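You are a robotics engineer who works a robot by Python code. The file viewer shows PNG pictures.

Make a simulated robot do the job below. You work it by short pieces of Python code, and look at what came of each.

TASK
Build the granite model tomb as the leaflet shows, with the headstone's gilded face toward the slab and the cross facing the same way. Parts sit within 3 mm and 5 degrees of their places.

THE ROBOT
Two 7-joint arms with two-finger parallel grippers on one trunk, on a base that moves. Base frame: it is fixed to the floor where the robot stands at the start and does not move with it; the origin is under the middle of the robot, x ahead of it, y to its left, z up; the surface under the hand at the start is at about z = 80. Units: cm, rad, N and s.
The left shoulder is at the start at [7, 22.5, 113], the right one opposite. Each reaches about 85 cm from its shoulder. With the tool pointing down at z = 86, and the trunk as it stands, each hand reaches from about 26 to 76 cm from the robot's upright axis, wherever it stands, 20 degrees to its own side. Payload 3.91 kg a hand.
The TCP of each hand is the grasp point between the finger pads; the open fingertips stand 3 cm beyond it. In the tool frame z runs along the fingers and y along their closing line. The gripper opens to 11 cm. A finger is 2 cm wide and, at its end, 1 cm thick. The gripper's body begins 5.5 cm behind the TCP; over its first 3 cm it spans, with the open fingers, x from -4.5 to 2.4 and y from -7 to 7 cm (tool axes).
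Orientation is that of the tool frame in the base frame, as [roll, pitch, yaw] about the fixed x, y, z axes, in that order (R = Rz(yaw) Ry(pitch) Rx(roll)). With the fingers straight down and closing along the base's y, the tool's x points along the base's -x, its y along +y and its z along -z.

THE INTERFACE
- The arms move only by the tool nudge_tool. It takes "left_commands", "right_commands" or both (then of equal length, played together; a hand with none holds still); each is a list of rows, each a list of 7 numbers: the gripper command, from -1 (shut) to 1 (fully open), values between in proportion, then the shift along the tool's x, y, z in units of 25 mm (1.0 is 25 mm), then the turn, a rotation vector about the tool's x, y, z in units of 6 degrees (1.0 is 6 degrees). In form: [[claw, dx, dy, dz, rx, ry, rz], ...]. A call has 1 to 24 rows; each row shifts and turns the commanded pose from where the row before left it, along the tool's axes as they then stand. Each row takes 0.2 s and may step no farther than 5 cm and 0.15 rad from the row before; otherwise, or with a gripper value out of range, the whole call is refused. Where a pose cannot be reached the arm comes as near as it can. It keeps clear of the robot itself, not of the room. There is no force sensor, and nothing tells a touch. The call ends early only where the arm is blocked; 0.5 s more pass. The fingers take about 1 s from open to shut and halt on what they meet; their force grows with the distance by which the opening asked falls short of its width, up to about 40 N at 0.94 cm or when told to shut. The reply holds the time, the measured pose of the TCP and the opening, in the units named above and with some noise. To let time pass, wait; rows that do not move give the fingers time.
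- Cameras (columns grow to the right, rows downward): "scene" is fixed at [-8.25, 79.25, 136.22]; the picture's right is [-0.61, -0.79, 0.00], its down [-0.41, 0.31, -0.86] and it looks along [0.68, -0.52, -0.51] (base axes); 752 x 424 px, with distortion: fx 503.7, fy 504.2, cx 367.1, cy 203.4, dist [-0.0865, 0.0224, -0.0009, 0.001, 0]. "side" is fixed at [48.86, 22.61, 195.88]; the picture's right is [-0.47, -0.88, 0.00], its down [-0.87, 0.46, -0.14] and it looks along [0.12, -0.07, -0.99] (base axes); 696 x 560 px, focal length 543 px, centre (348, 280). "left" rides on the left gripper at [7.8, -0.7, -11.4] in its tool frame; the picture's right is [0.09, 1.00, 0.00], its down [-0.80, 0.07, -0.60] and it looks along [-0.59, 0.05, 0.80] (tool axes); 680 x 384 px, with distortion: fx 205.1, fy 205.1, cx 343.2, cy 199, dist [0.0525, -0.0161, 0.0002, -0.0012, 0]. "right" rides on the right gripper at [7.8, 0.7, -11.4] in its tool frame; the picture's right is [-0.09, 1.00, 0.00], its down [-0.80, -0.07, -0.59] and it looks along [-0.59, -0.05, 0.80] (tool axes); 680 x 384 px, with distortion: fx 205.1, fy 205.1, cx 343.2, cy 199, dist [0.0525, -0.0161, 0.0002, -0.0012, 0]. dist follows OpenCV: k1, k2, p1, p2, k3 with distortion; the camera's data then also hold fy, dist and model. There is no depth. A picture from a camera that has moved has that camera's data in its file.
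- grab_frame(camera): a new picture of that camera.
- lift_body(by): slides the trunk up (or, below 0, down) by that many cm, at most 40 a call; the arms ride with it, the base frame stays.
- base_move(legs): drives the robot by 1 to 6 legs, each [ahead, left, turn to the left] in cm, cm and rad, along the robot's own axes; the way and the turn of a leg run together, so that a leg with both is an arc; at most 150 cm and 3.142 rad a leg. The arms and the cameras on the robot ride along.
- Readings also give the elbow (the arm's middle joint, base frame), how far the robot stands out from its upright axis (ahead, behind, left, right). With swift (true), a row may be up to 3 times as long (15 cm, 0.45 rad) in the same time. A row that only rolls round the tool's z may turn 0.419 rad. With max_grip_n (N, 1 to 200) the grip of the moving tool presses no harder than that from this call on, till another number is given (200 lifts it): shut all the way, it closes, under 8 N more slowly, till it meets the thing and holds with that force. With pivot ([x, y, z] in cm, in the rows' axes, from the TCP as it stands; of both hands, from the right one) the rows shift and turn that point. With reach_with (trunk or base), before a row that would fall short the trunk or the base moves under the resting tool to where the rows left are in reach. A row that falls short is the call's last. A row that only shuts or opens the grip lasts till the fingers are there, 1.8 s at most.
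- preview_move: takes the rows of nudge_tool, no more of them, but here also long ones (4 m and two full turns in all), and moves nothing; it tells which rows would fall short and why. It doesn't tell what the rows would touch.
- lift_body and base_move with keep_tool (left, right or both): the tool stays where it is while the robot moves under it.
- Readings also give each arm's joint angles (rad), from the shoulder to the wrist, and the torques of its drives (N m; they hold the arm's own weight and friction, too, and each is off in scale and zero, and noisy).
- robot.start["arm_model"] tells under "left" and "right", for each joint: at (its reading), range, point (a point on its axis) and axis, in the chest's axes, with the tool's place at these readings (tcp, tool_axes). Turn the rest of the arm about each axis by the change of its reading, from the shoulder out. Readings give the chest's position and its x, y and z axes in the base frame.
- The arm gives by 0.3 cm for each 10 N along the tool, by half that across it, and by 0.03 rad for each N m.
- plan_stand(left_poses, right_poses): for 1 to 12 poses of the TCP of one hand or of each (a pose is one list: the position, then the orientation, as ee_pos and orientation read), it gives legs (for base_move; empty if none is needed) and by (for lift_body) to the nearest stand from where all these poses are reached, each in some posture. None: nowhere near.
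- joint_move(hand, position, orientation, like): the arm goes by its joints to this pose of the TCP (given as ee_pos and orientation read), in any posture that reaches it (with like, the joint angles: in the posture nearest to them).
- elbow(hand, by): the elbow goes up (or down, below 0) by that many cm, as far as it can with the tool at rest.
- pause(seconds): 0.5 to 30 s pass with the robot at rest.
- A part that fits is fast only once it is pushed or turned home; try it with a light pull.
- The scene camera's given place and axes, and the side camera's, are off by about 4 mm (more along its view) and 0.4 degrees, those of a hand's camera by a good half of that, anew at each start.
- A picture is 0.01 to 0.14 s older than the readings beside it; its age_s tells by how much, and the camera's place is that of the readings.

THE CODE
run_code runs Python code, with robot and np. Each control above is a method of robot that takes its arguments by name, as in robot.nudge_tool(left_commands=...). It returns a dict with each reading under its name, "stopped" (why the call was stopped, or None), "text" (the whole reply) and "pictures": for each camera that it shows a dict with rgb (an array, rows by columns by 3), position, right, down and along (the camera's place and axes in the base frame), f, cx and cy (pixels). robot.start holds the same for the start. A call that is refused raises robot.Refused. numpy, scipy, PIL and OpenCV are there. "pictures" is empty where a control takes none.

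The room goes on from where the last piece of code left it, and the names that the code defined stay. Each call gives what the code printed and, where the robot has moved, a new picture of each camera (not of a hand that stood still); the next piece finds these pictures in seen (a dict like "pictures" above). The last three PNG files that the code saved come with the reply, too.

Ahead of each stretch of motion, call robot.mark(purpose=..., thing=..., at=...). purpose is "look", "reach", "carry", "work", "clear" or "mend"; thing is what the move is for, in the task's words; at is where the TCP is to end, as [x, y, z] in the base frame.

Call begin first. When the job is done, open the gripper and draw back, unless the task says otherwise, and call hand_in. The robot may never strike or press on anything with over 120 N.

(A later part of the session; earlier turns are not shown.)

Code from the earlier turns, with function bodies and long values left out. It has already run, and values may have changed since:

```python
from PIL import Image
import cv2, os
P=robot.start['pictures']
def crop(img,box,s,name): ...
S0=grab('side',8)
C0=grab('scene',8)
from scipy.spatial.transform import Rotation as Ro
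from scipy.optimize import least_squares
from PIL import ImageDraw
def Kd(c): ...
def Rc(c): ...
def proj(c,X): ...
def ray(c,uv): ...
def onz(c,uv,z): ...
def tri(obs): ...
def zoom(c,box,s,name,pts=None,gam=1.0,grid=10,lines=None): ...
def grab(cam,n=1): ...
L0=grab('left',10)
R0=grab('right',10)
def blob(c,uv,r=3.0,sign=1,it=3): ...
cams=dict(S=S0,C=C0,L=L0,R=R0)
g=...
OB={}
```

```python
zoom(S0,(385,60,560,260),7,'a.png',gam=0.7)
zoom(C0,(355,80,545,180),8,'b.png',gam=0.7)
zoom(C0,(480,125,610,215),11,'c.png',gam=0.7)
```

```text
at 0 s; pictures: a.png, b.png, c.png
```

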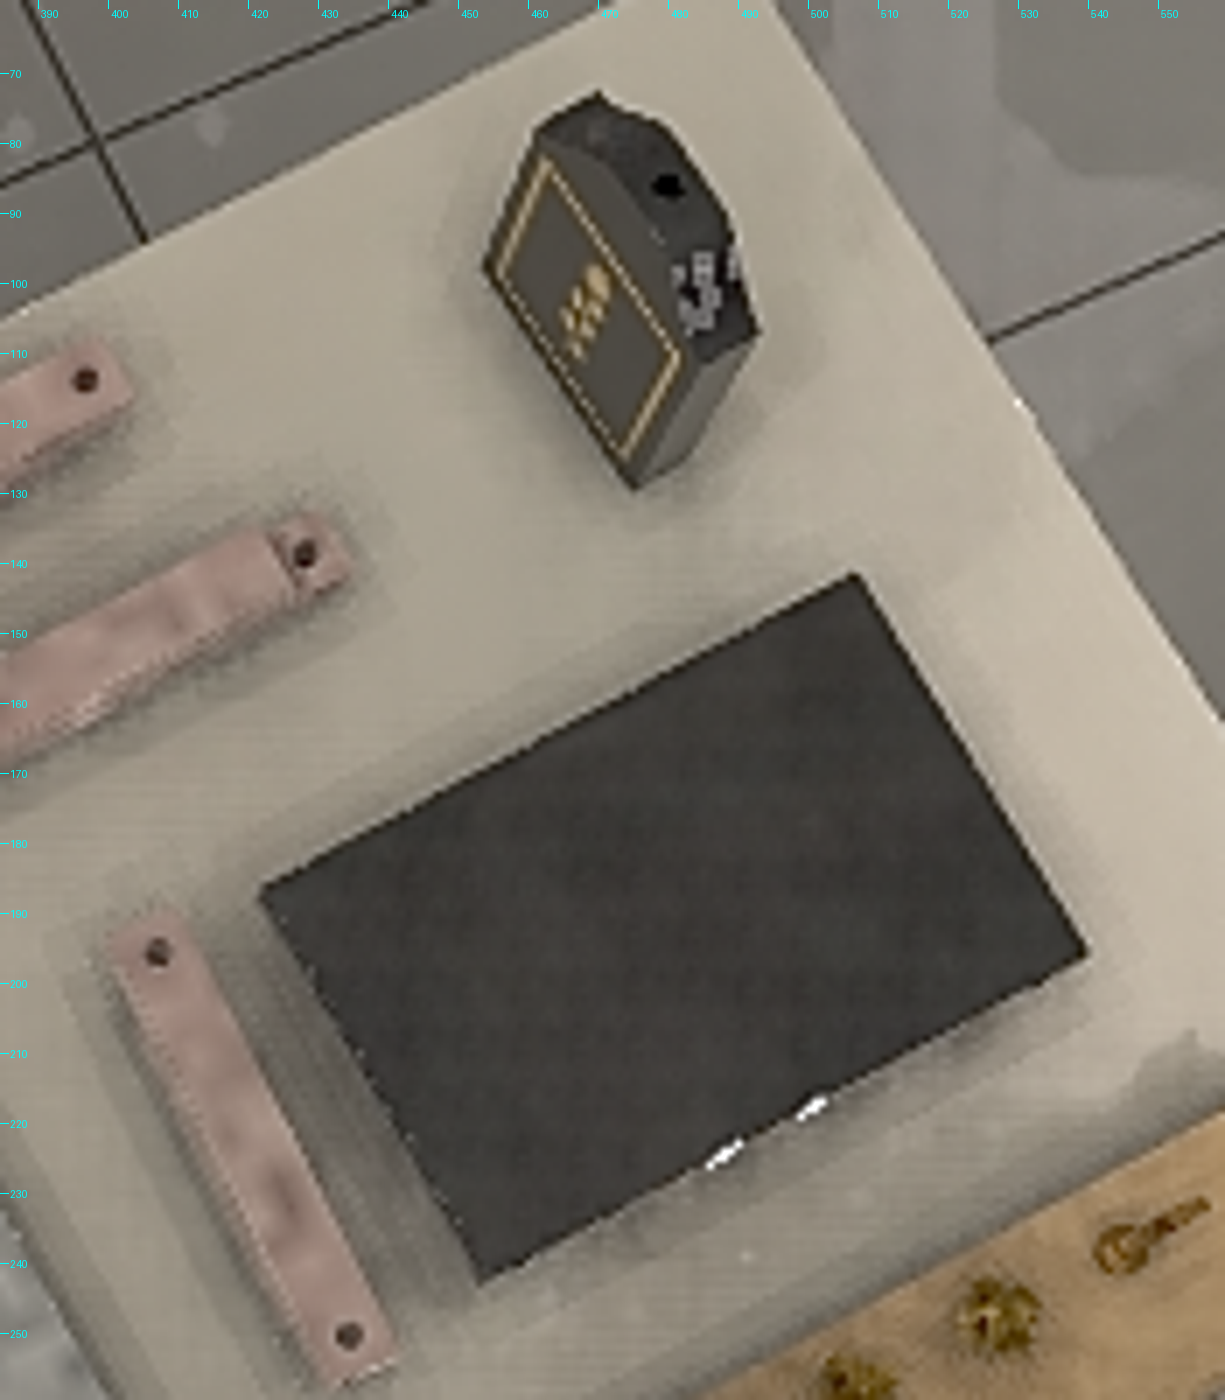

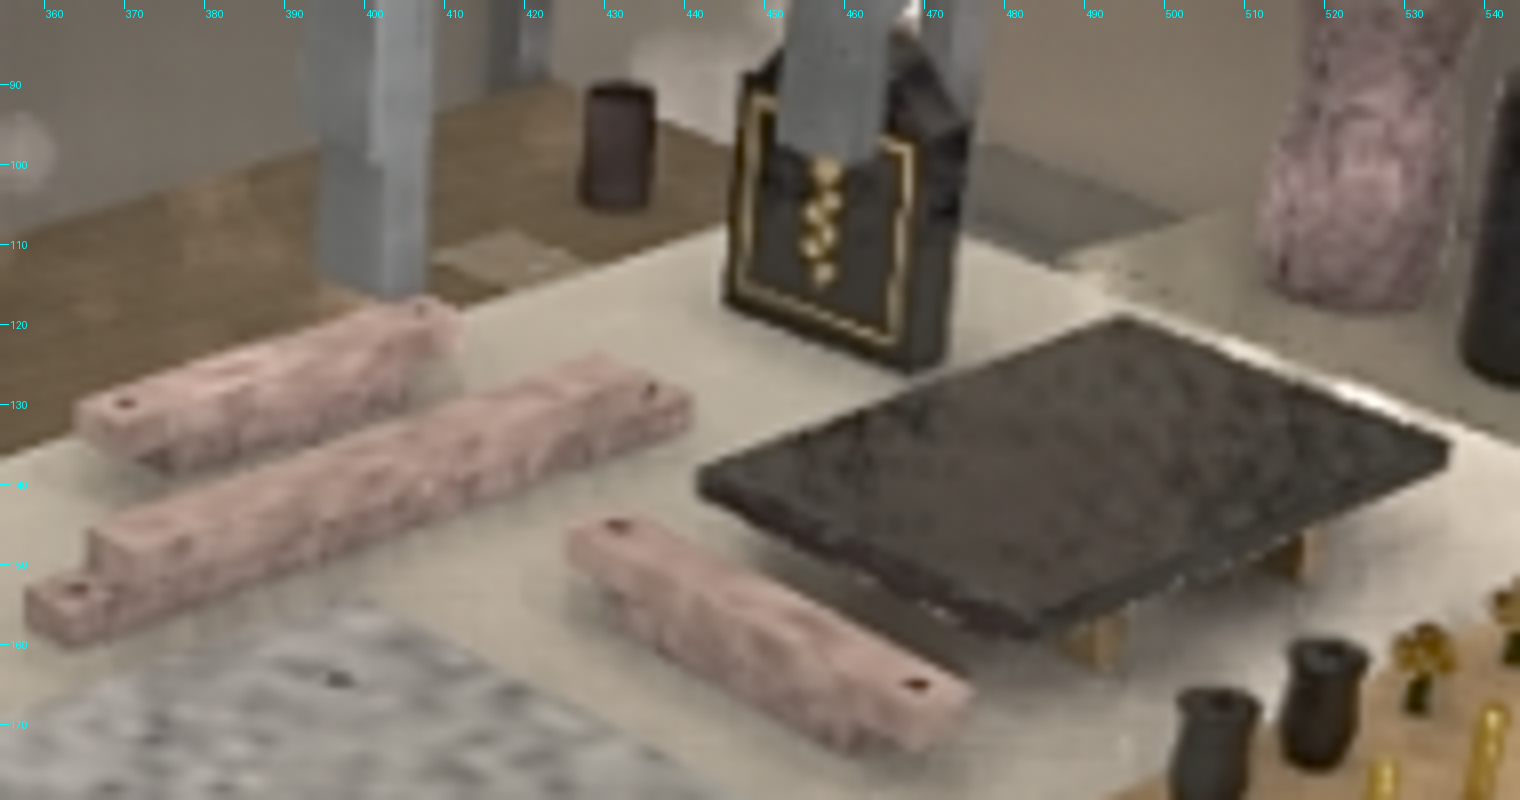

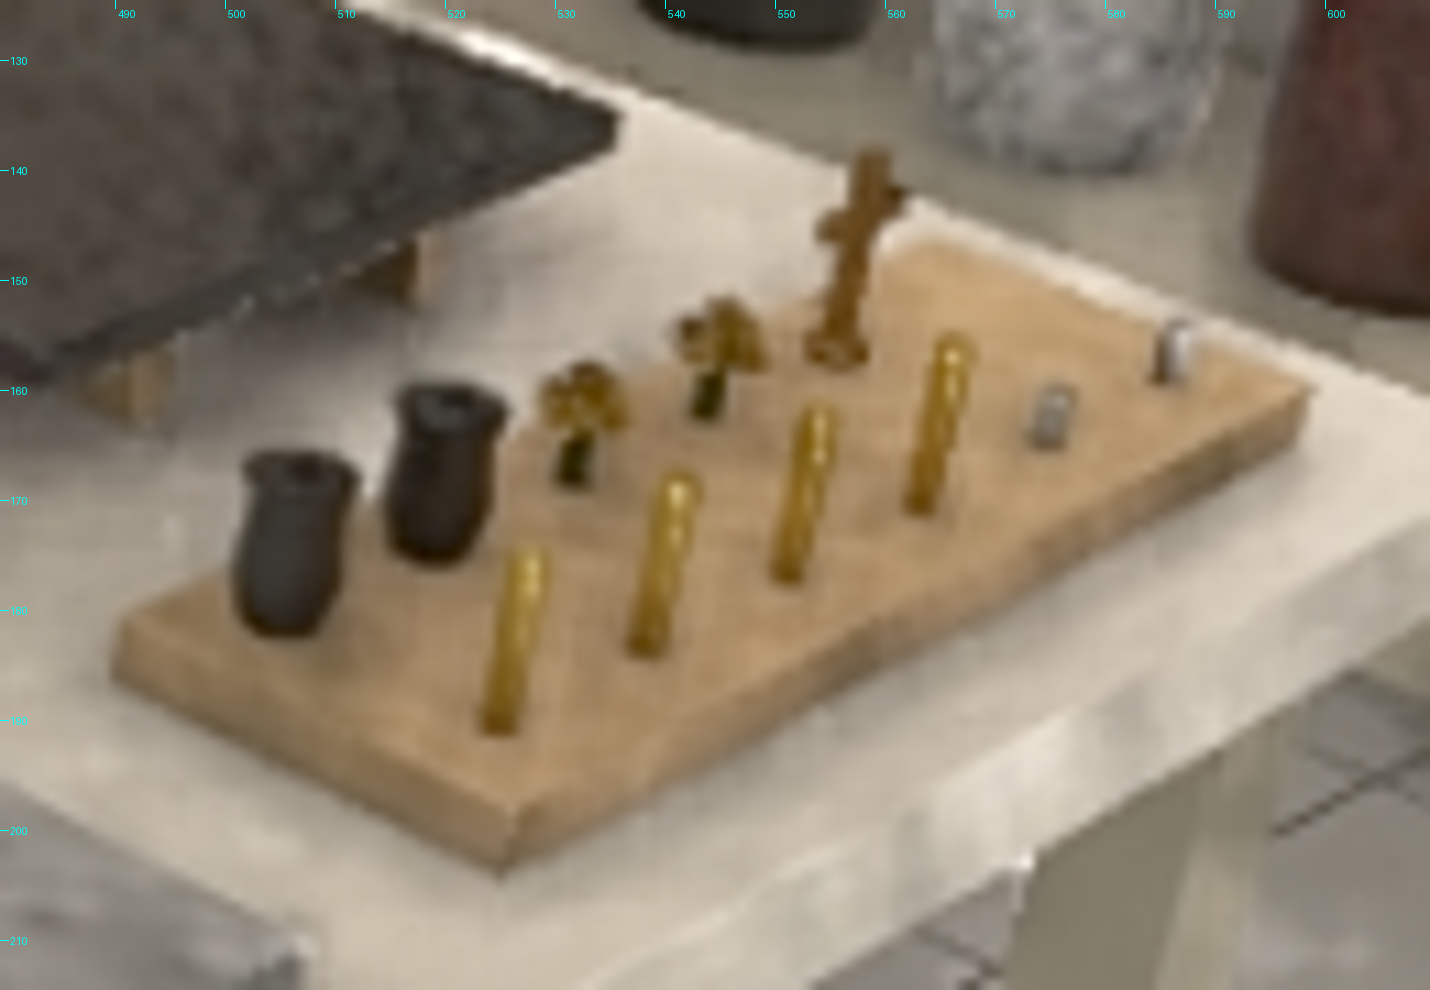

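```python
zoom(S0,(435,200,605,330),8,'a.png',gam=0.8)
zoom(S0,(265,190,455,400),6,'b.png',gam=0.8)
zoom(S0,(110,310,330,520),6,'c.png',gam=0.7)
```

```text
at 0 s; pictures: a.png, b.png, c.png
```

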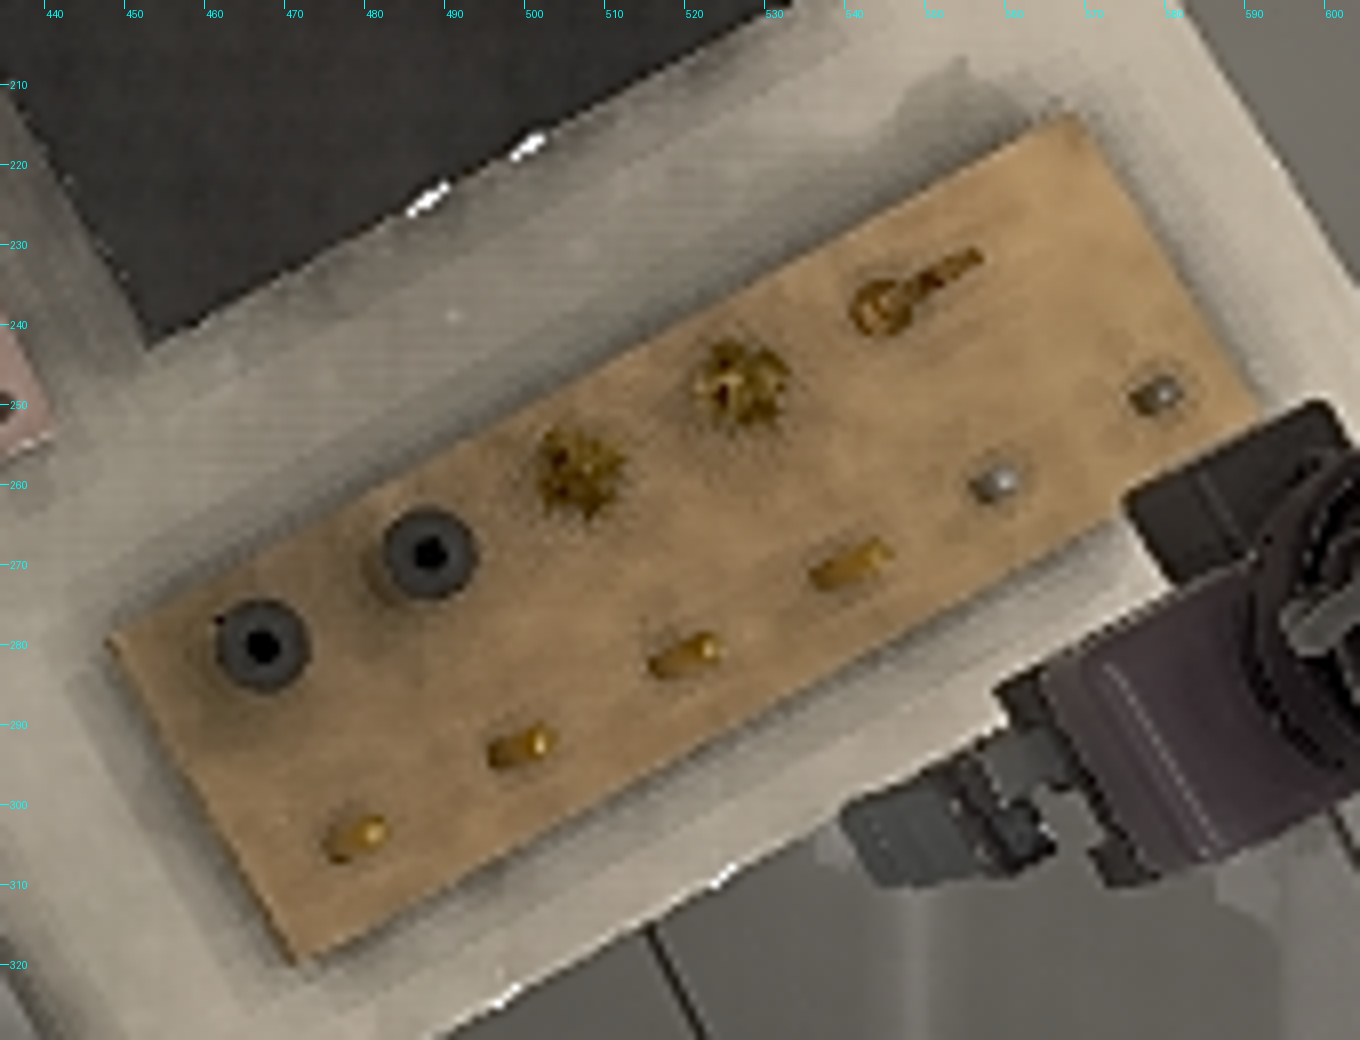

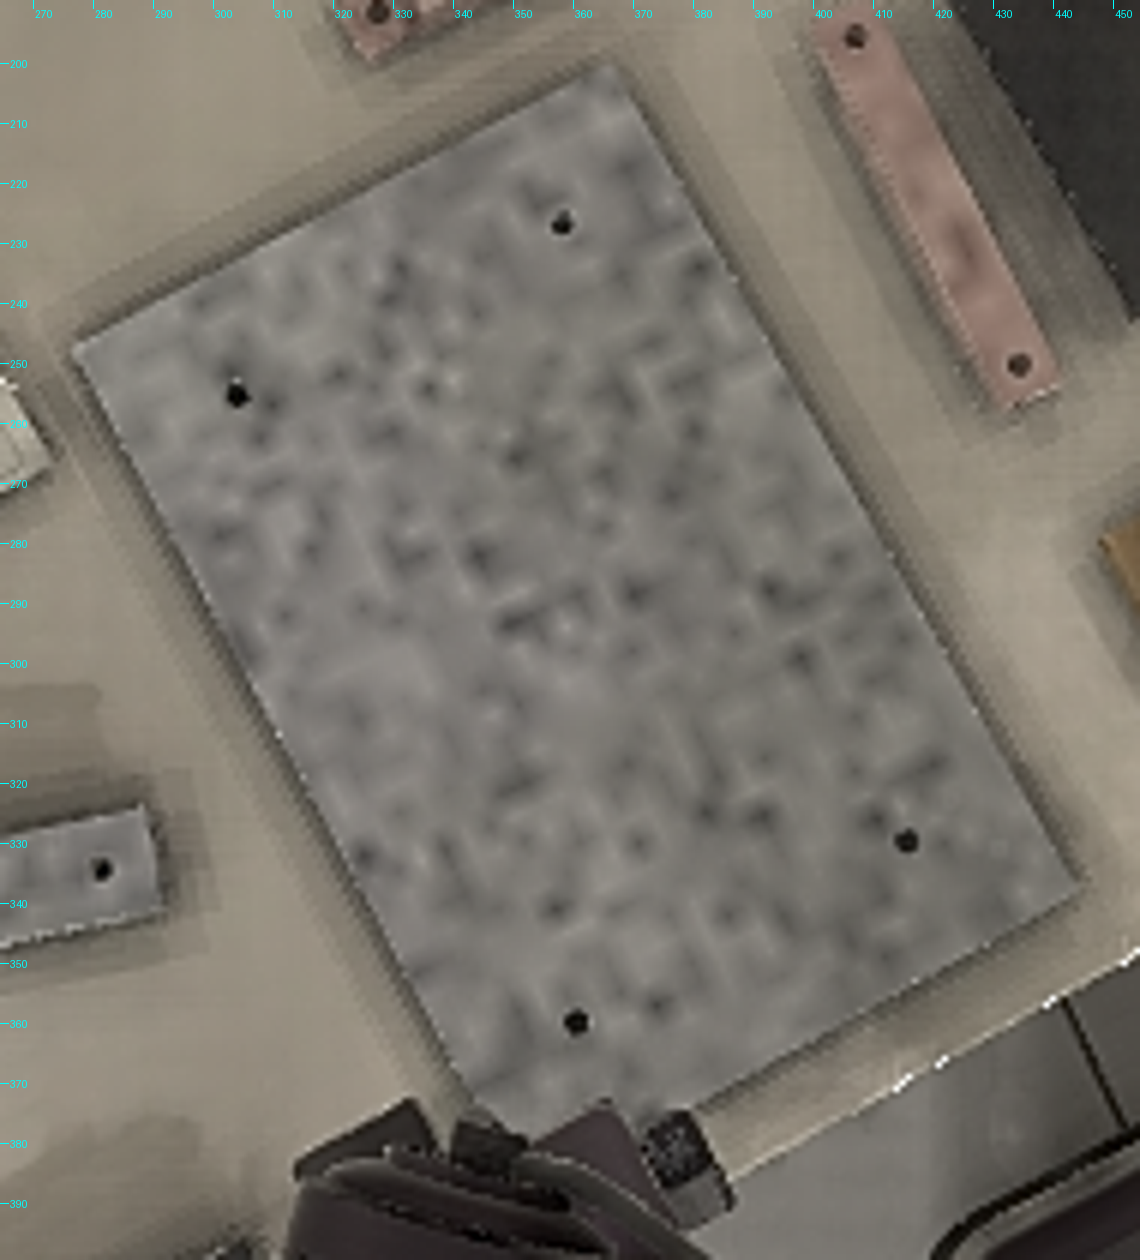

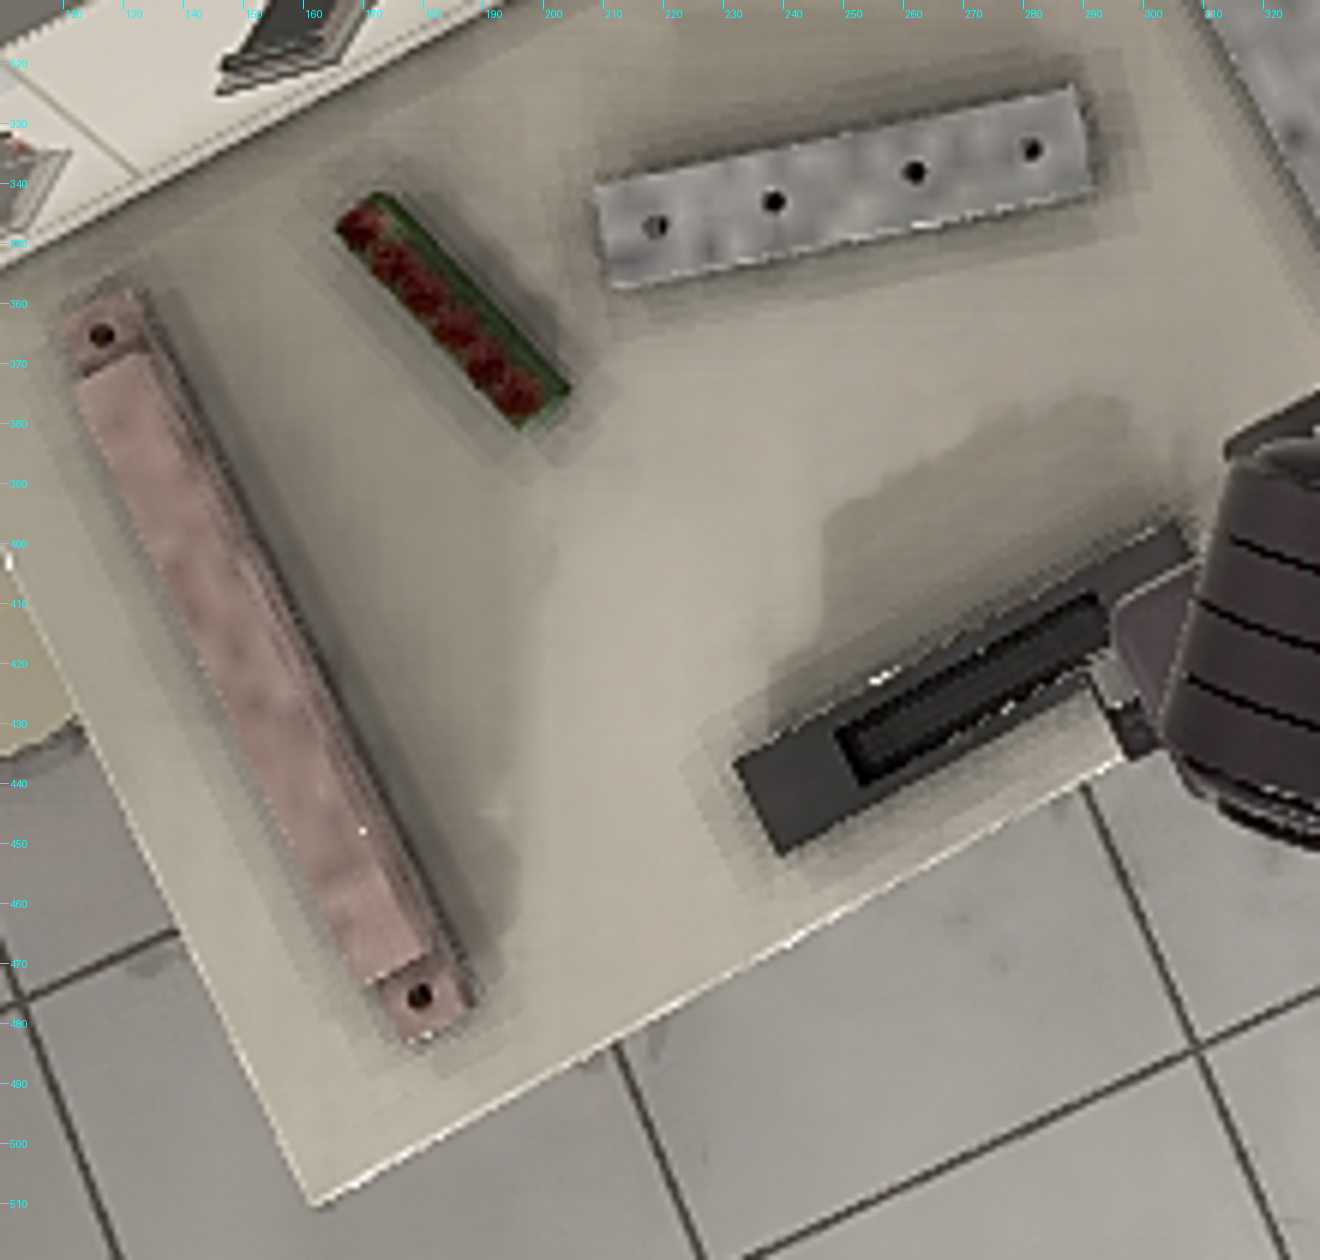

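```python
V={'S':(S0,'side'),'C':(C0,'scene'),'L':(L0,'left'),'R':(R0,'right')}
OB['p1']['S']=blob(S0,(281.5,334.5),2.6)
OB['s2r']={'S':blob(S0,(397,114),2.6),'C':np.array([406.8,118.2])}
OB['s1n']['C']=np.array([469.0,165.0]); OB['k2r']['C']=np.array([435.8,128.3])
SIG={}
def z2p(box,s,x,y): return np.array([box[0]+x/s-0.5,box[1]+y/s-0.5])
bS1=(385,60); bC1=(355,80); bC2=(480,125); bS2=(435,200); bS3=(265,190); bR=(230,90); bL=(0,50); bL2=(330,70); bS4=(110,310)
man={
'slNL':dict(S=z2p(bS1,7,480,1284),C=z2p(bC1,8,1030,612),L=z2p(bL,4,698,454),R=z2p(bR,6,1015,697)),
'slNR':dict(S=z2p(bS1,7,1088,950),C=z2p(bC1,8,1450,441),L=z2p(bL,4,249,431),R=z2p(bR,6,395,740)),
'slFL':dict(S=z2p(bS1,7,261,890),C=z2p(bC1,8,697,470)),
'slFR':dict(S=z2p(bS1,7,857,571),C=z2p(bC1,8,1126,312),L=z2p(bL,4,408,635)),
'v1':dict(S=blob(S0,(467.4,280.3),3),C=z2p(bC2,11,300,468),L=z2p(bL,4,636,310)),
'v2':dict(S=blob(S0,(488,268.7),3),C=z2p(bC2,11,452,402),L=z2p(bL,4,516,299),R=blob(R0,(385.6,173.3),3)),
'pin1':dict(S=z2p(bS2,8,374,830),C=z2p(bC2,11,529,560),L=z2p(bL,4,568,178),R=z2p(bR,6,1148,303)),
'pin2':dict(S=z2p(bS2,8,540,740),C=z2p(bC2,11,681,487),L=z2p(bL,4,437,168),R=z2p(bR,6,946,324)),
'pin3':dict(S=z2p(bS2,8,707,648),C=z2p(bC2,11,820,420),L=z2p(bL,4,308,156),R=z2p(bR,6,750,340)),
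'pin4':dict(S=z2p(bS2,8,876,554),C=z2p(bC2,11,953,351),L=z2p(bL,4,183,147),R=z2p(bR,6,558,362)),
'dw1':dict(S=z2p(bS2,8,1004,482),C=z2p(bC2,11,1056,398),L=z2p(bL,4,131,126),R=z2p(bR,6,389,342)),
'dw2':dict(S=z2p(bS2,8,1166,392),C=z2p(bC2,11,1178,334),R=z2p(bR,6,210,357)),
'trNL':dict(S=z2p(bS2,8,300,962),C=z2p(bC2,11,512,818),L=z2p(bL,4,671,106),R=z2p(bR,6,1208,158)),
'trFL':dict(S=z2p(bS2,8,112,636),C=z2p(bC2,11,118,622),L=z2p(bL,4,750,340)),
'bpNR':dict(S=z2p(bS3,6,1081,886),C=np.array([507.0,211.0]),L=z2p(bL,4,838,118)),
'tabNL':dict(S=z2p(bS4,6,314,1206),L=z2p(bL2,5,1246,103)),
}
for n,o in man.items():
    OB[n]=o
    for k in o: SIG[(n,k)]=0.6
CORR={k:np.zeros(6) for k in('side','scene','left','right')}
VC={}
PT={}
def corr(c,x):
    R=Rc(c); d=dict(c); d['position']=c['position']+x[3:]@R
    R2=Ro.from_rotvec(x[:3]).as_matrix().T@R
    d['right'],d['down'],d['along']=R2; return d
def cam(k):
    c,t=V[k]; return corr(c,CORR[t]+VC.get(k,0))
ZG=[['hNR','hNL','hFR','hFL'],['p1','p2','p3','p4'],['k1n','k1f','k2l','k2r'],['s1n','s1f','s2l','s2r'],['slNL','slNR','slFL','slFR'],['pin1','pin2','pin3','pin4'],['v1','v2'],['dw1','dw2'],['trNL','trFL']]
EXTRA=[]
def BA(verbose=True):
    names=[n for n in OB if len(OB[n])>=2]; ts=list(CORR); hv=[k for k in V if V[k][1] in('left','right') and any(k in OB[n] for n in names)]
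    for n in names:
        if n not in PT: PT[n]=tri([(cam(k),uv) for k,uv in OB[n].items()])[0]
    x0=np.concatenate([CORR[t] for t in ts]+[VC.get(k,np.zeros(6)) for k in hv]+[PT[n] for n in names])
    per={k:[(i,OB[n][k],SIG.get((n,k),0.2)) for i,n in enumerate(names) if k in OB[n]] for k in V}
    per={k:(np.array([a[0] for a in v]),np.array([a[1] for a in v]),np.array([a[2] for a in v])) for k,v in per.items() if v}
    ix={n:i for i,n in enumerate(names)}
    def un(x):
        return {t:x[6*i:6*i+6] for i,t in enumerate(ts)},{k:x[24+6*i:30+6*i] for i,k in enumerate(hv)},x[24+6*len(hv):].reshape(-1,3)
    def f(x):
        co,vc,X=un(x); r=[]
        for k,(ii,uv,sg) in per.items():
            r.append(((proj(corr(V[k][0],co[V[k][1]]+vc.get(k,0)),X[ii])-uv)/sg[:,None]).ravel())
        for t in ts:
            s=1 if t in('side','scene') else 0.55
            r.append(co[t]/(s*np.array([.005,.005,.005,.3,.3,.5])))
        for k in hv: r.append(vc[k]/np.array([VS[0]]*3+[VS[1]]*3))
        for gz in ZG:
            z=[X[ix[n],2] for n in gz if n in ix]
            if len(z)>1: r.append((np.array(z)-np.mean(z))/0.02)
        for e in EXTRA: r.append(np.atleast_1d(e(lambda n:X[ix[n]],co)))
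        return np.concatenate(r)
    r=least_squares(f,x0,loss='soft_l1',f_scale=2,x_scale='jac')
    co,vc,X=un(r.x); CORR.update(co); VC.update(vc)
    for n,i in ix.items(): PT[n]=X[i]
    cov=np.linalg.pinv(r.jac.T@r.jac); sd=np.sqrt(np.diag(cov)); cs,vs,Xs=un(sd)
    print('cost',r.cost,len(r.fun))
    if verbose:
        for t in ts: print(t,np.degrees(co[t][:3]),co[t][3:],'sd',np.degrees(cs[t][:3]),cs[t][3:])
        for n in names:
            if verbose is True or n in verbose: print(n,PT[n],Xs[ix[n]].round(2),{k:tuple((proj(cam(k),PT[n])[0]-uv).round(1).tolist()) for k,uv in OB[n].items()})
VS=[0.001,0.03]
BA()
```

```text
cost 36.72335730518675 264
side [-0.088 -0.093 -0.094] [-0.091  0.048  0.002] sd [0.135 0.131 0.102] [0.243 0.244 0.301]
scene [-0.707  0.125  0.222] [ 0.106 -0.244 -0.631] sd [0.061 0.104 0.091] [0.205 0.192 0.323]
left [ 0.049 -0.052 -0.107] [-0.06  -0.014 -0.005] sd [0.111 0.096 0.097] [0.128 0.124 0.186]
right [-0.086 -0.121  0.026] [ 0.049 -0.02   0.258] sd [0.141 0.137 0.105] [0.149 0.131 0.201]
hNR [47.105  7.744 81.361] [0.17 0.13 0.24] {'S': (-0.1, 0.0), 'C': (0.0, -0.2), 'L': (0.0, -0.2), 'R': (-0.0, 0.1)}
hNL [46.909 20.942 81.366] [0.17 0.13 0.24] {'S': (0.0, 0.3), 'C': (0.0, -0.0), 'L': (-0.0, 0.2), 'R': (-0.0, 0.0)}
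hFR [72.297  8.059 81.367] [0.23 0.15 0.24] {'S': (-0.1, -0.1), 'C': (0.1, 0.0), 'L': (-0.0, -0.1)}
hFL [72.196 21.209 81.369] [0.23 0.15 0.24] {'S': (0.0, -0.1), 'C': (-0.1, 0.0), 'L': (0.0, -0.1)}
p1 [59.367 33.077 81.947] [0.19 0.16 0.24] {'S': (-0.2, -0.1), 'C': (0.1, 0.1), 'L': (-0.0, -0.1)}
p2 [60.509 37.012 81.941] [0.2  0.17 0.24] {'S': (0.1, 0.1), 'C': (-0.1, -0.0), 'L': (-0.1, 0.0)}
p3 [61.906 41.829 81.937] [0.2  0.18 0.24] {'S': (-0.0, 0.0), 'C': (0.2, -0.0), 'L': (0.1, 0.1)}
p4 [63.055 45.793 81.943] [0.21 0.19 0.24] {'S': (-0.0, -0.0), 'C': (0.0, 0.0)}
k1n [43.547 64.382 81.124] [0.18 0.24 0.24] {'S': (0.1, 0.2), 'C': (-0.1, -0.0), 'L': (-0.1, 0.1)}
k1f [68.783 64.686 81.123] [0.23 0.26 0.24] {'S': (0.1, -0.1), 'L': (0.2, -0.1)}
k2l [82.439 10.192 81.123] [0.27 0.16 0.24] {'S': (0.1, 0.0), 'C': (-0.2, -0.0)}
k2r [ 82.741 -15.067  81.124] [0.28 0.2  0.24] {'S': (0.2, 0.0), 'C': (-0.2, 0.0)}
s1n [60.019 -3.734 82.5  ] [0.2  0.15 0.24] {'S': (-0.0, -0.1), 'C': (0.1, 0.0), 'L': (0.1, -0.0), 'R': (0.0, 0.0)}
s1f [73.229 -4.342 82.499] [0.24 0.16 0.24] {'S': (-0.0, -0.0), 'C': (0.0, 0.0)}
s2l [90.54   1.978 82.495] [0.3  0.17 0.24] {'S': (-0.1, 0.0), 'C': (0.1, -0.1)}
s2r [ 90.624 -11.284  82.502] [0.3  0.19 0.24] {'S': (0.0, -0.0), 'C': (-0.0, 0.1)}
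slNL [59.524 -7.88  83.36 ] [0.22 0.18 0.26] {'S': (0.2, -0.3), 'C': (-0.3, 1.6), 'L': (-2.0, 1.0), 'R': (1.2, -0.4)}
slNR [ 59.892 -29.251  83.362] [0.23 0.23 0.26] {'S': (-0.3, 0.1), 'C': (0.2, 0.3), 'L': (0.1, -0.5), 'R': (-0.2, 1.0)}
slFL [73.365 -7.9   83.362] [0.27 0.2  0.26] {'S': (-0.1, -0.1), 'C': (0.1, 0.2)}
slFR [ 73.636 -29.199  83.362] [0.27 0.25 0.26] {'S': (0.2, 0.1), 'C': (-0.1, 0.5), 'L': (-0.0, 0.3)}
v1 [51.14  -6.101 84.777] [0.2  0.17 0.25] {'S': (-0.4, -0.1), 'C': (0.1, 0.4), 'L': (-0.3, 0.1)}
v2 [ 51.186 -11.144  84.776] [0.19 0.17 0.25] {'S': (-0.2, 0.1), 'C': (0.1, 0.1), 'L': (-0.2, 0.2), 'R': (0.0, -0.0)}
pin1 [45.648 -6.19  85.064] [0.18 0.15 0.24] {'S': (-0.3, 0.2), 'C': (-0.2, 0.1), 'L': (-0.2, 0.1), 'R': (-0.2, -0.2)}
pin2 [ 45.718 -11.211  85.064] [0.18 0.16 0.24] {'S': (-0.0, -0.2), 'C': (-0.4, -0.0), 'L': (0.0, -0.3), 'R': (-0.1, -0.1)}
pin3 [ 45.735 -16.203  85.062] [0.18 0.17 0.24] {'S': (0.1, -0.1), 'C': (-0.0, -0.2), 'L': (-0.0, -0.2), 'R': (0.1, 0.2)}
pin4 [ 45.836 -21.257  85.062] [0.19 0.19 0.24] {'S': (-0.2, -0.0), 'C': (0.1, -0.0), 'L': (-0.1, 0.1), 'R': (0.1, -0.1)}
dw1 [ 45.847 -26.278  82.451] [0.2  0.22 0.27] {'S': (-0.2, -0.1), 'C': (0.3, -0.2), 'L': (0.1, 0.5), 'R': (-0.1, -0.6)}
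dw2 [ 45.953 -31.363  82.45 ] [0.21 0.24 0.27] {'S': (-0.1, -0.2), 'C': (0.3, -0.2), 'R': (0.1, -0.1)}
trNL [43.362 -3.786 81.16 ] [0.18 0.15 0.25] {'S': (-0.1, 0.3), 'C': (0.1, -0.1), 'L': (-0.3, 1.0), 'R': (0.1, -0.5)}
trFL [53.389 -3.834 81.163] [0.21 0.18 0.26] {'S': (0.4, -0.7), 'C': (0.2, -0.3), 'L': (1.1, -0.6)}
bpNR [42.948  3.122 80.914] [0.18 0.17 0.3 ] {'S': (-0.5, -0.0), 'C': (0.0, 0.2), 'L': (-0.4, -0.0)}
tabNL [39.014 71.068 79.621] [0.2  0.35 0.4 ] {'S': (0.0, 0.0), 'L': (-0.0, 0.0)}
at 0 s; pictures: none, as the robot has not moved
```

```python
zoom(C0,(420,150,752,424),4,'a.png',gam=0.7,grid=20)
zoom(R0,(200,0,680,130),3,'b.png',gam=0.8,grid=20)
zoom(S0,(400,230,696,560),4,'c.png',gam=0.7,grid=20)
S=cam('S')
for n,p,z in [('bpFR',z2p(bS3,6,612,60),81.3),('bpFL',z2p(bS3,6,68,348),81.3),('bpNR',z2p(bS3,6,1081,886),81.3),
  ('plinth',z2p(bS4,6,596,186),81.94),('',z2p(bS4,6,612,290),81.94),('',z2p(bS4,6,1076,86),81.94),('',z2p(bS4,6,1094,188),81.94),
  ('planter',z2p(bS4,6,733,766),82.7),('',z2p(bS4,6,782,857),82.7),('',z2p(bS4,6,1172,520),82.7),
  ('hs base',z2p(bS1,7,484,266),79.75),('',z2p(bS1,7,635,491),79.75),('',z2p(bS1,7,688,462),79.75),
  ('green',z2p(bS4,6,334,226),82.3),('',z2p(bS4,6,520,431),82.3),('',z2p(bS4,6,571,390),79.75),('',z2p(bS4,6,384,192),79.75),
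  ('tab',(491,52),79.75),('leaf',(272,267),80.2),('',(98,361),80.2)]:
    print(n,onz(S,p,z)[0])
print(tri([(S,(216,167)),(cam('C'),(282,62))]))
print(tri([(S,z2p(bS1,7,535,132)),(cam('C'),z2p(bC1,8,738,78))]))
print(tri([(S,z2p(bS1,7,692,368)),(cam('C'),z2p(bC1,8,935,135))]))
```

```text
bpFR [76.867  3.57  81.3  ]
bpFL [76.581 25.808 81.3  ]
bpNR [42.912  3.087 81.3  ]
plinth [65.303 47.061 81.94 ]
 [61.818 48.129 81.94 ]
 [60.607 30.716 81.94 ]
 [57.157 31.768 81.94 ]
planter [45.513 51.274 82.7  ]
 [42.079 51.124 82.7  ]
 [45.842 34.46  82.7  ]
hs base [ 89.05  -25.364  79.75 ]
 [ 80.118 -25.895  79.75 ]
 [ 80.174 -27.884  79.75 ]
green [68.245 55.609 82.3  ]
 [58.936 52.93  82.3  ]
 [59.605 51.409 79.75 ]
 [68.937 54.27  79.75 ]
tab [ 94.689 -38.359  79.75 ]
leaf [73.405 28.5   80.2  ]
 [72.591 69.982 80.2  ]
(array([ 88.017,  27.967, 106.137]), array([-0.53 , -0.065,  0.671,  0.136]))
(array([ 89.008, -25.12 ,  88.615]), array([-0.134, -0.044,  0.194,  0.008]))
(array([ 80.138, -25.517,  88.899]), array([ 0.382,  0.135, -0.541, -0.009]))
at 0 s; pictures: a.png, b.png, c.png
```

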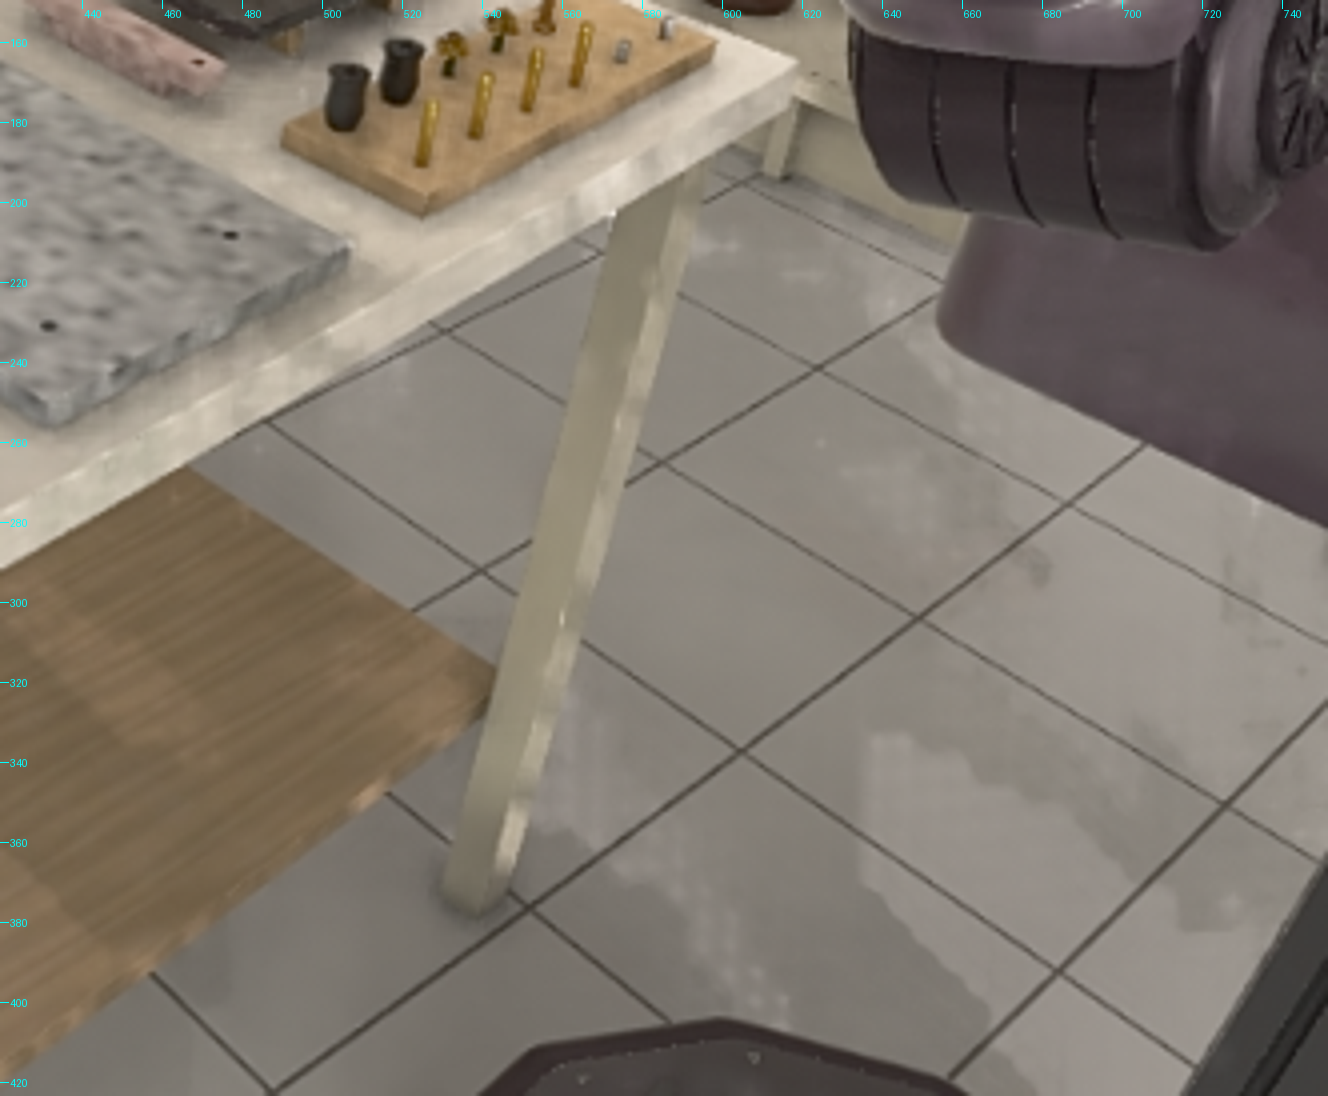

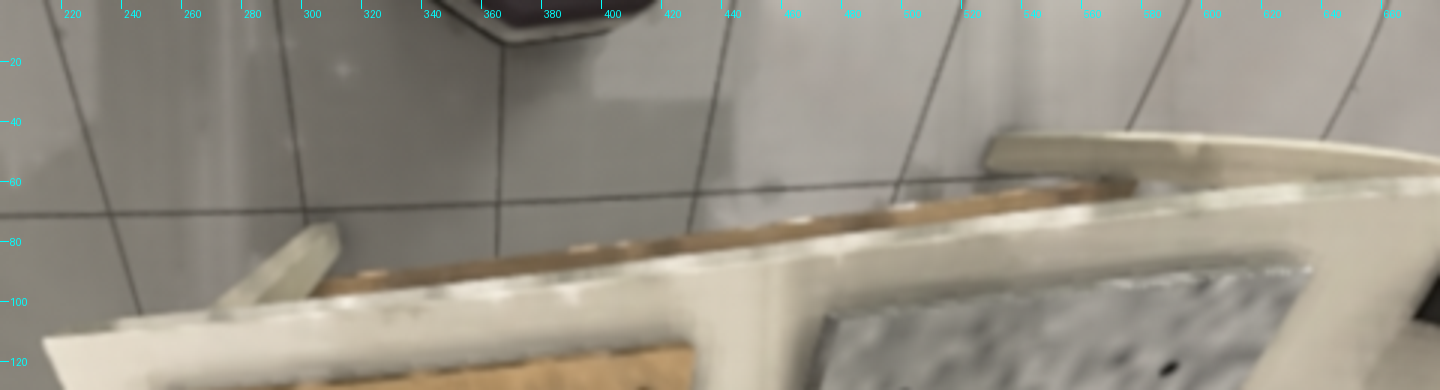

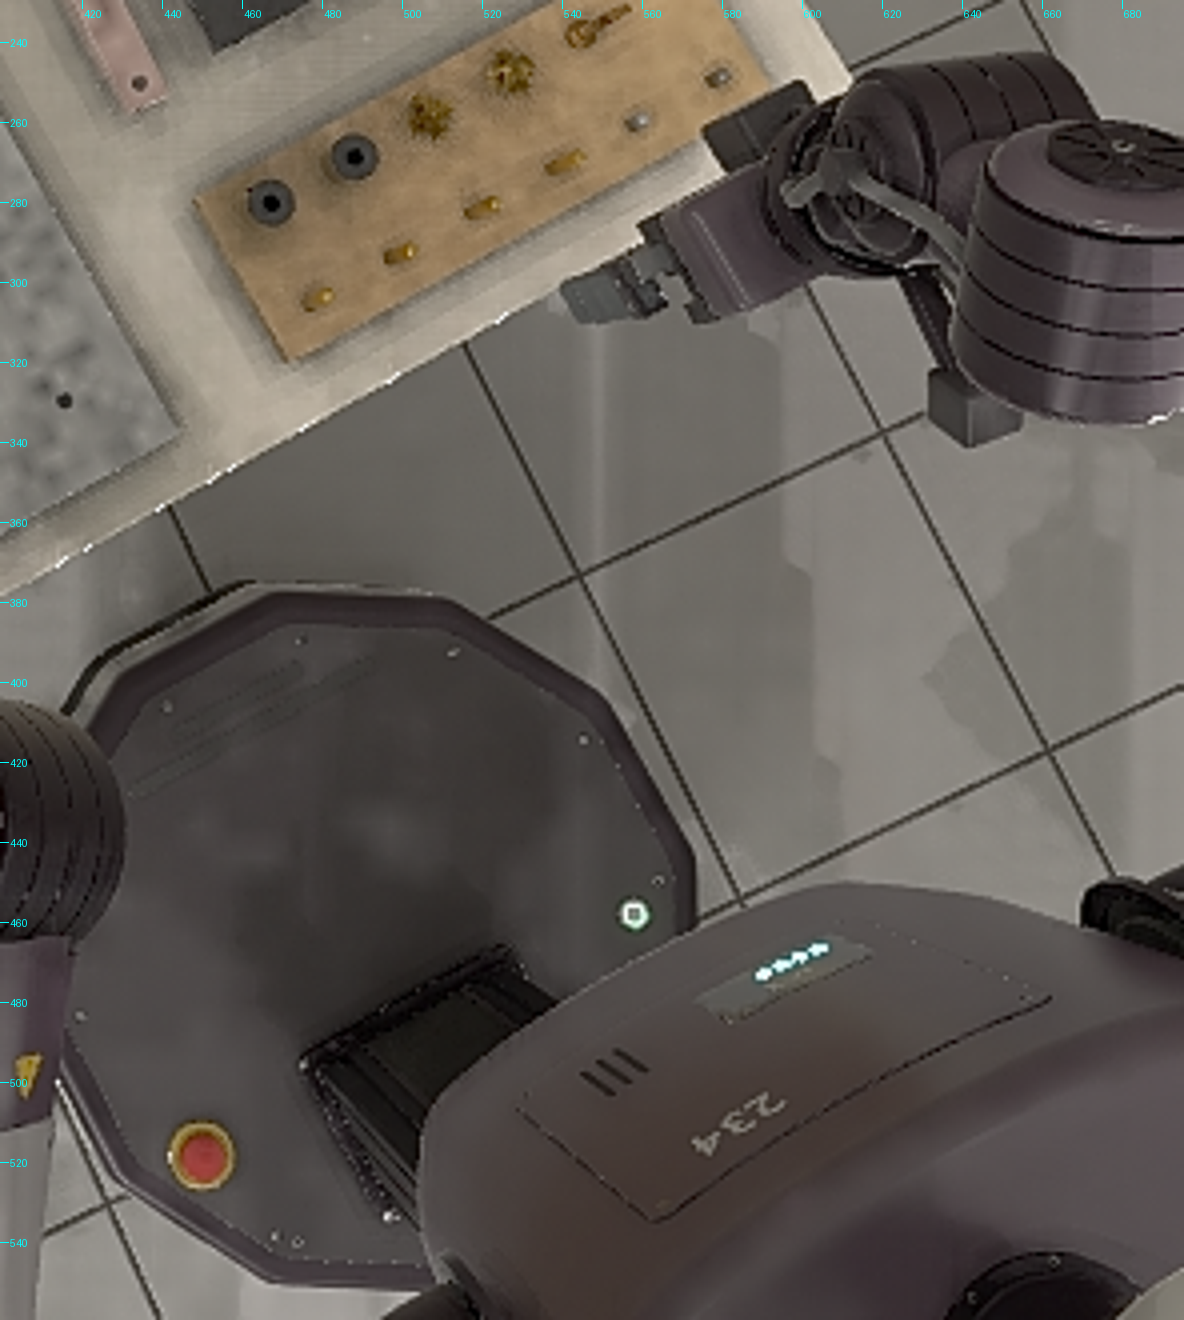

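```python
C=cam('C'); R_=cam('R')
for z in (15,18,21,24,27):
    print(z,onz(C,[(541,326),(480,372),(425,415)],z)[:,:2].round(1).tolist(),onz(R_,[(310,93),(440,77),(570,60)],z)[:,:2].round(1).tolist())
print('leg',onz(C,[(538,378)],0),onz(R_,[(305,74),(535,45)],0))
print('base',onz(S,[(461,375),(424,394),(511,379)],8))
AM=robot.start['arm_model']
def fk(h,q,full=False):
    m=AM[h]; Rm=np.eye(3); t=np.zeros(3); pts=[]; axs=[]
    for i in range(7):
        a=np.array(m['axis'][i]); a=a/np.linalg.norm(a); p=np.array(m['point'][i])
        pts.append(Rm@p+t); axs.append(Rm@a)
        Ri=Ro.from_rotvec(a*(q[i]-m['at'][i])).as_matrix()
        t=Rm@(p-Ri@p)+t; Rm=Rm@Ri
    P_=Rm@np.array(m['tcp'])+t; T=Rm@np.array(m['tool_axes']).T
    return (P_,T,np.array(pts),np.array(axs)) if full else (P_,T)
def Rz(a): return Ro.from_euler('z',a,degrees=True).as_matrix()
RD=np.diag([-1.,1,-1])
def down(yaw=0): return Rz(yaw)@RD
def eul(R): return Ro.from_matrix(R).as_euler('xyz').tolist()
def ik(h,p,R,base,q0,zc=113.06):
    Rb=Rz(base[2]); pc=Rb.T@(np.array(p)-np.array([base[0],base[1],zc]))-np.array([0.4,0,0]); Rc_=Rb.T@R
    lo,hi=np.array(AM[h]['range']).T; q=np.clip(np.array(q0,float),lo+0.01,hi-0.01)
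    for it in range(80):
        P_,T,pts,axs=fk(h,q,True)
        e=np.r_[(pc-P_)/30,Ro.from_matrix(Rc_@T.T).as_rotvec()]
        if np.linalg.norm(e)<1e-4: break
        J=np.r_[np.cross(axs,P_-pts).T/30,axs.T]; w=np.ones(7)
        for k in range(3):
            Jw=J*w; dq=Jw.T@np.linalg.solve(Jw@Jw.T+1e-3*np.eye(6),e)
            b=((q+dq<lo+.01)&(q<lo+.02))|((q+dq>hi-.01)&(q>hi-.02))
            if not b.any(): break
            w[b]=0
        q=np.clip(q+dq*min(1,0.3/np.abs(dq).max()),lo+.01,hi-.01)
    return q,np.linalg.norm(e[:3])*30,np.linalg.norm(e[3:])
for p in [(90.6,-4.65,84),(84.6,-26.7,90),(82.6,-2.4,84)]:
  for yw in (90,-90,0):
    print(p,yw,robot.plan_stand(right_poses=[list(p)+eul(down(yw))])['text'])
```

```text
15 [[50.7, -39.3], [50.5, -8.8], [49.8, 14.4]] [[48.5, -33.0], [47.8, 22.2], [47.1, 71.9]]
18 [[49.2, -36.4], [49.0, -6.7], [48.4, 16.0]] [[48.1, -32.5], [47.4, 21.1], [46.7, 69.2]]
21 [[47.7, -33.4], [47.6, -4.5], [46.9, 17.6]] [[47.6, -32.0], [47.0, 19.9], [46.3, 66.6]]
24 [[46.3, -30.5], [46.1, -2.3], [45.5, 19.2]] [[47.2, -31.5], [46.5, 18.8], [45.9, 64.0]]
27 [[44.8, -27.6], [44.7, -0.1], [44.1, 20.8]] [[46.7, -31.0], [46.1, 17.6], [45.5, 61.3]]
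leg [[ 43.81  -33.029   0.   ]] [[ 42.726 -36.2     0.   ]
 [ 41.982  66.881   0.   ]]
base [[ 25.301  -8.124   8.   ]
 [ 25.622   6.107   8.   ]
 [ 16.189 -22.522   8.   ]]
(90.6, -4.65, 84) 90 legs: [[15.0, 0.0, 0.0], [0.0, 0.0, 1.047]]
by: -10.0
(90.6, -4.65, 84) -90 legs: [[15.0, 0.0, 0.0], [0.0, 0.0, 1.047]]
by: -10.0
(90.6, -4.65, 84) 0 legs: [[15.0, 0.0, 0.0], [0.0, 0.0, 1.047]]
by: -10.0
(84.6, -26.7, 90) 90 legs: [[15.0, -7.5, 0.0], [0.0, 0.0, 0.524]]
by: 0.0
(84.6, -26.7, 90) -90 legs: [[15.0, -7.5, 0.0], [0.0, 0.0, 0.524]]
by: 0.0
(84.6, -26.7, 90) 0 legs: [[15.0, -7.5, 0.0], [0.0, 0.0, 0.524]]
by: 0.0
(82.6, -2.4, 84) 90 legs: [[15.0, 0.0, 0.0], [0.0, 0.0, 0.524]]
by: 0.0
(82.6, -2.4, 84) -90 legs: [[15.0, 0.0, 0.0], [0.0, 0.0, 0.524]]
by: 0.0
(82.6, -2.4, 84) 0 legs: [[15.0, 0.0, 0.0], [0.0, 0.0, 0.524]]
by: 0.0
at 0 s; pictures: scene, side
```

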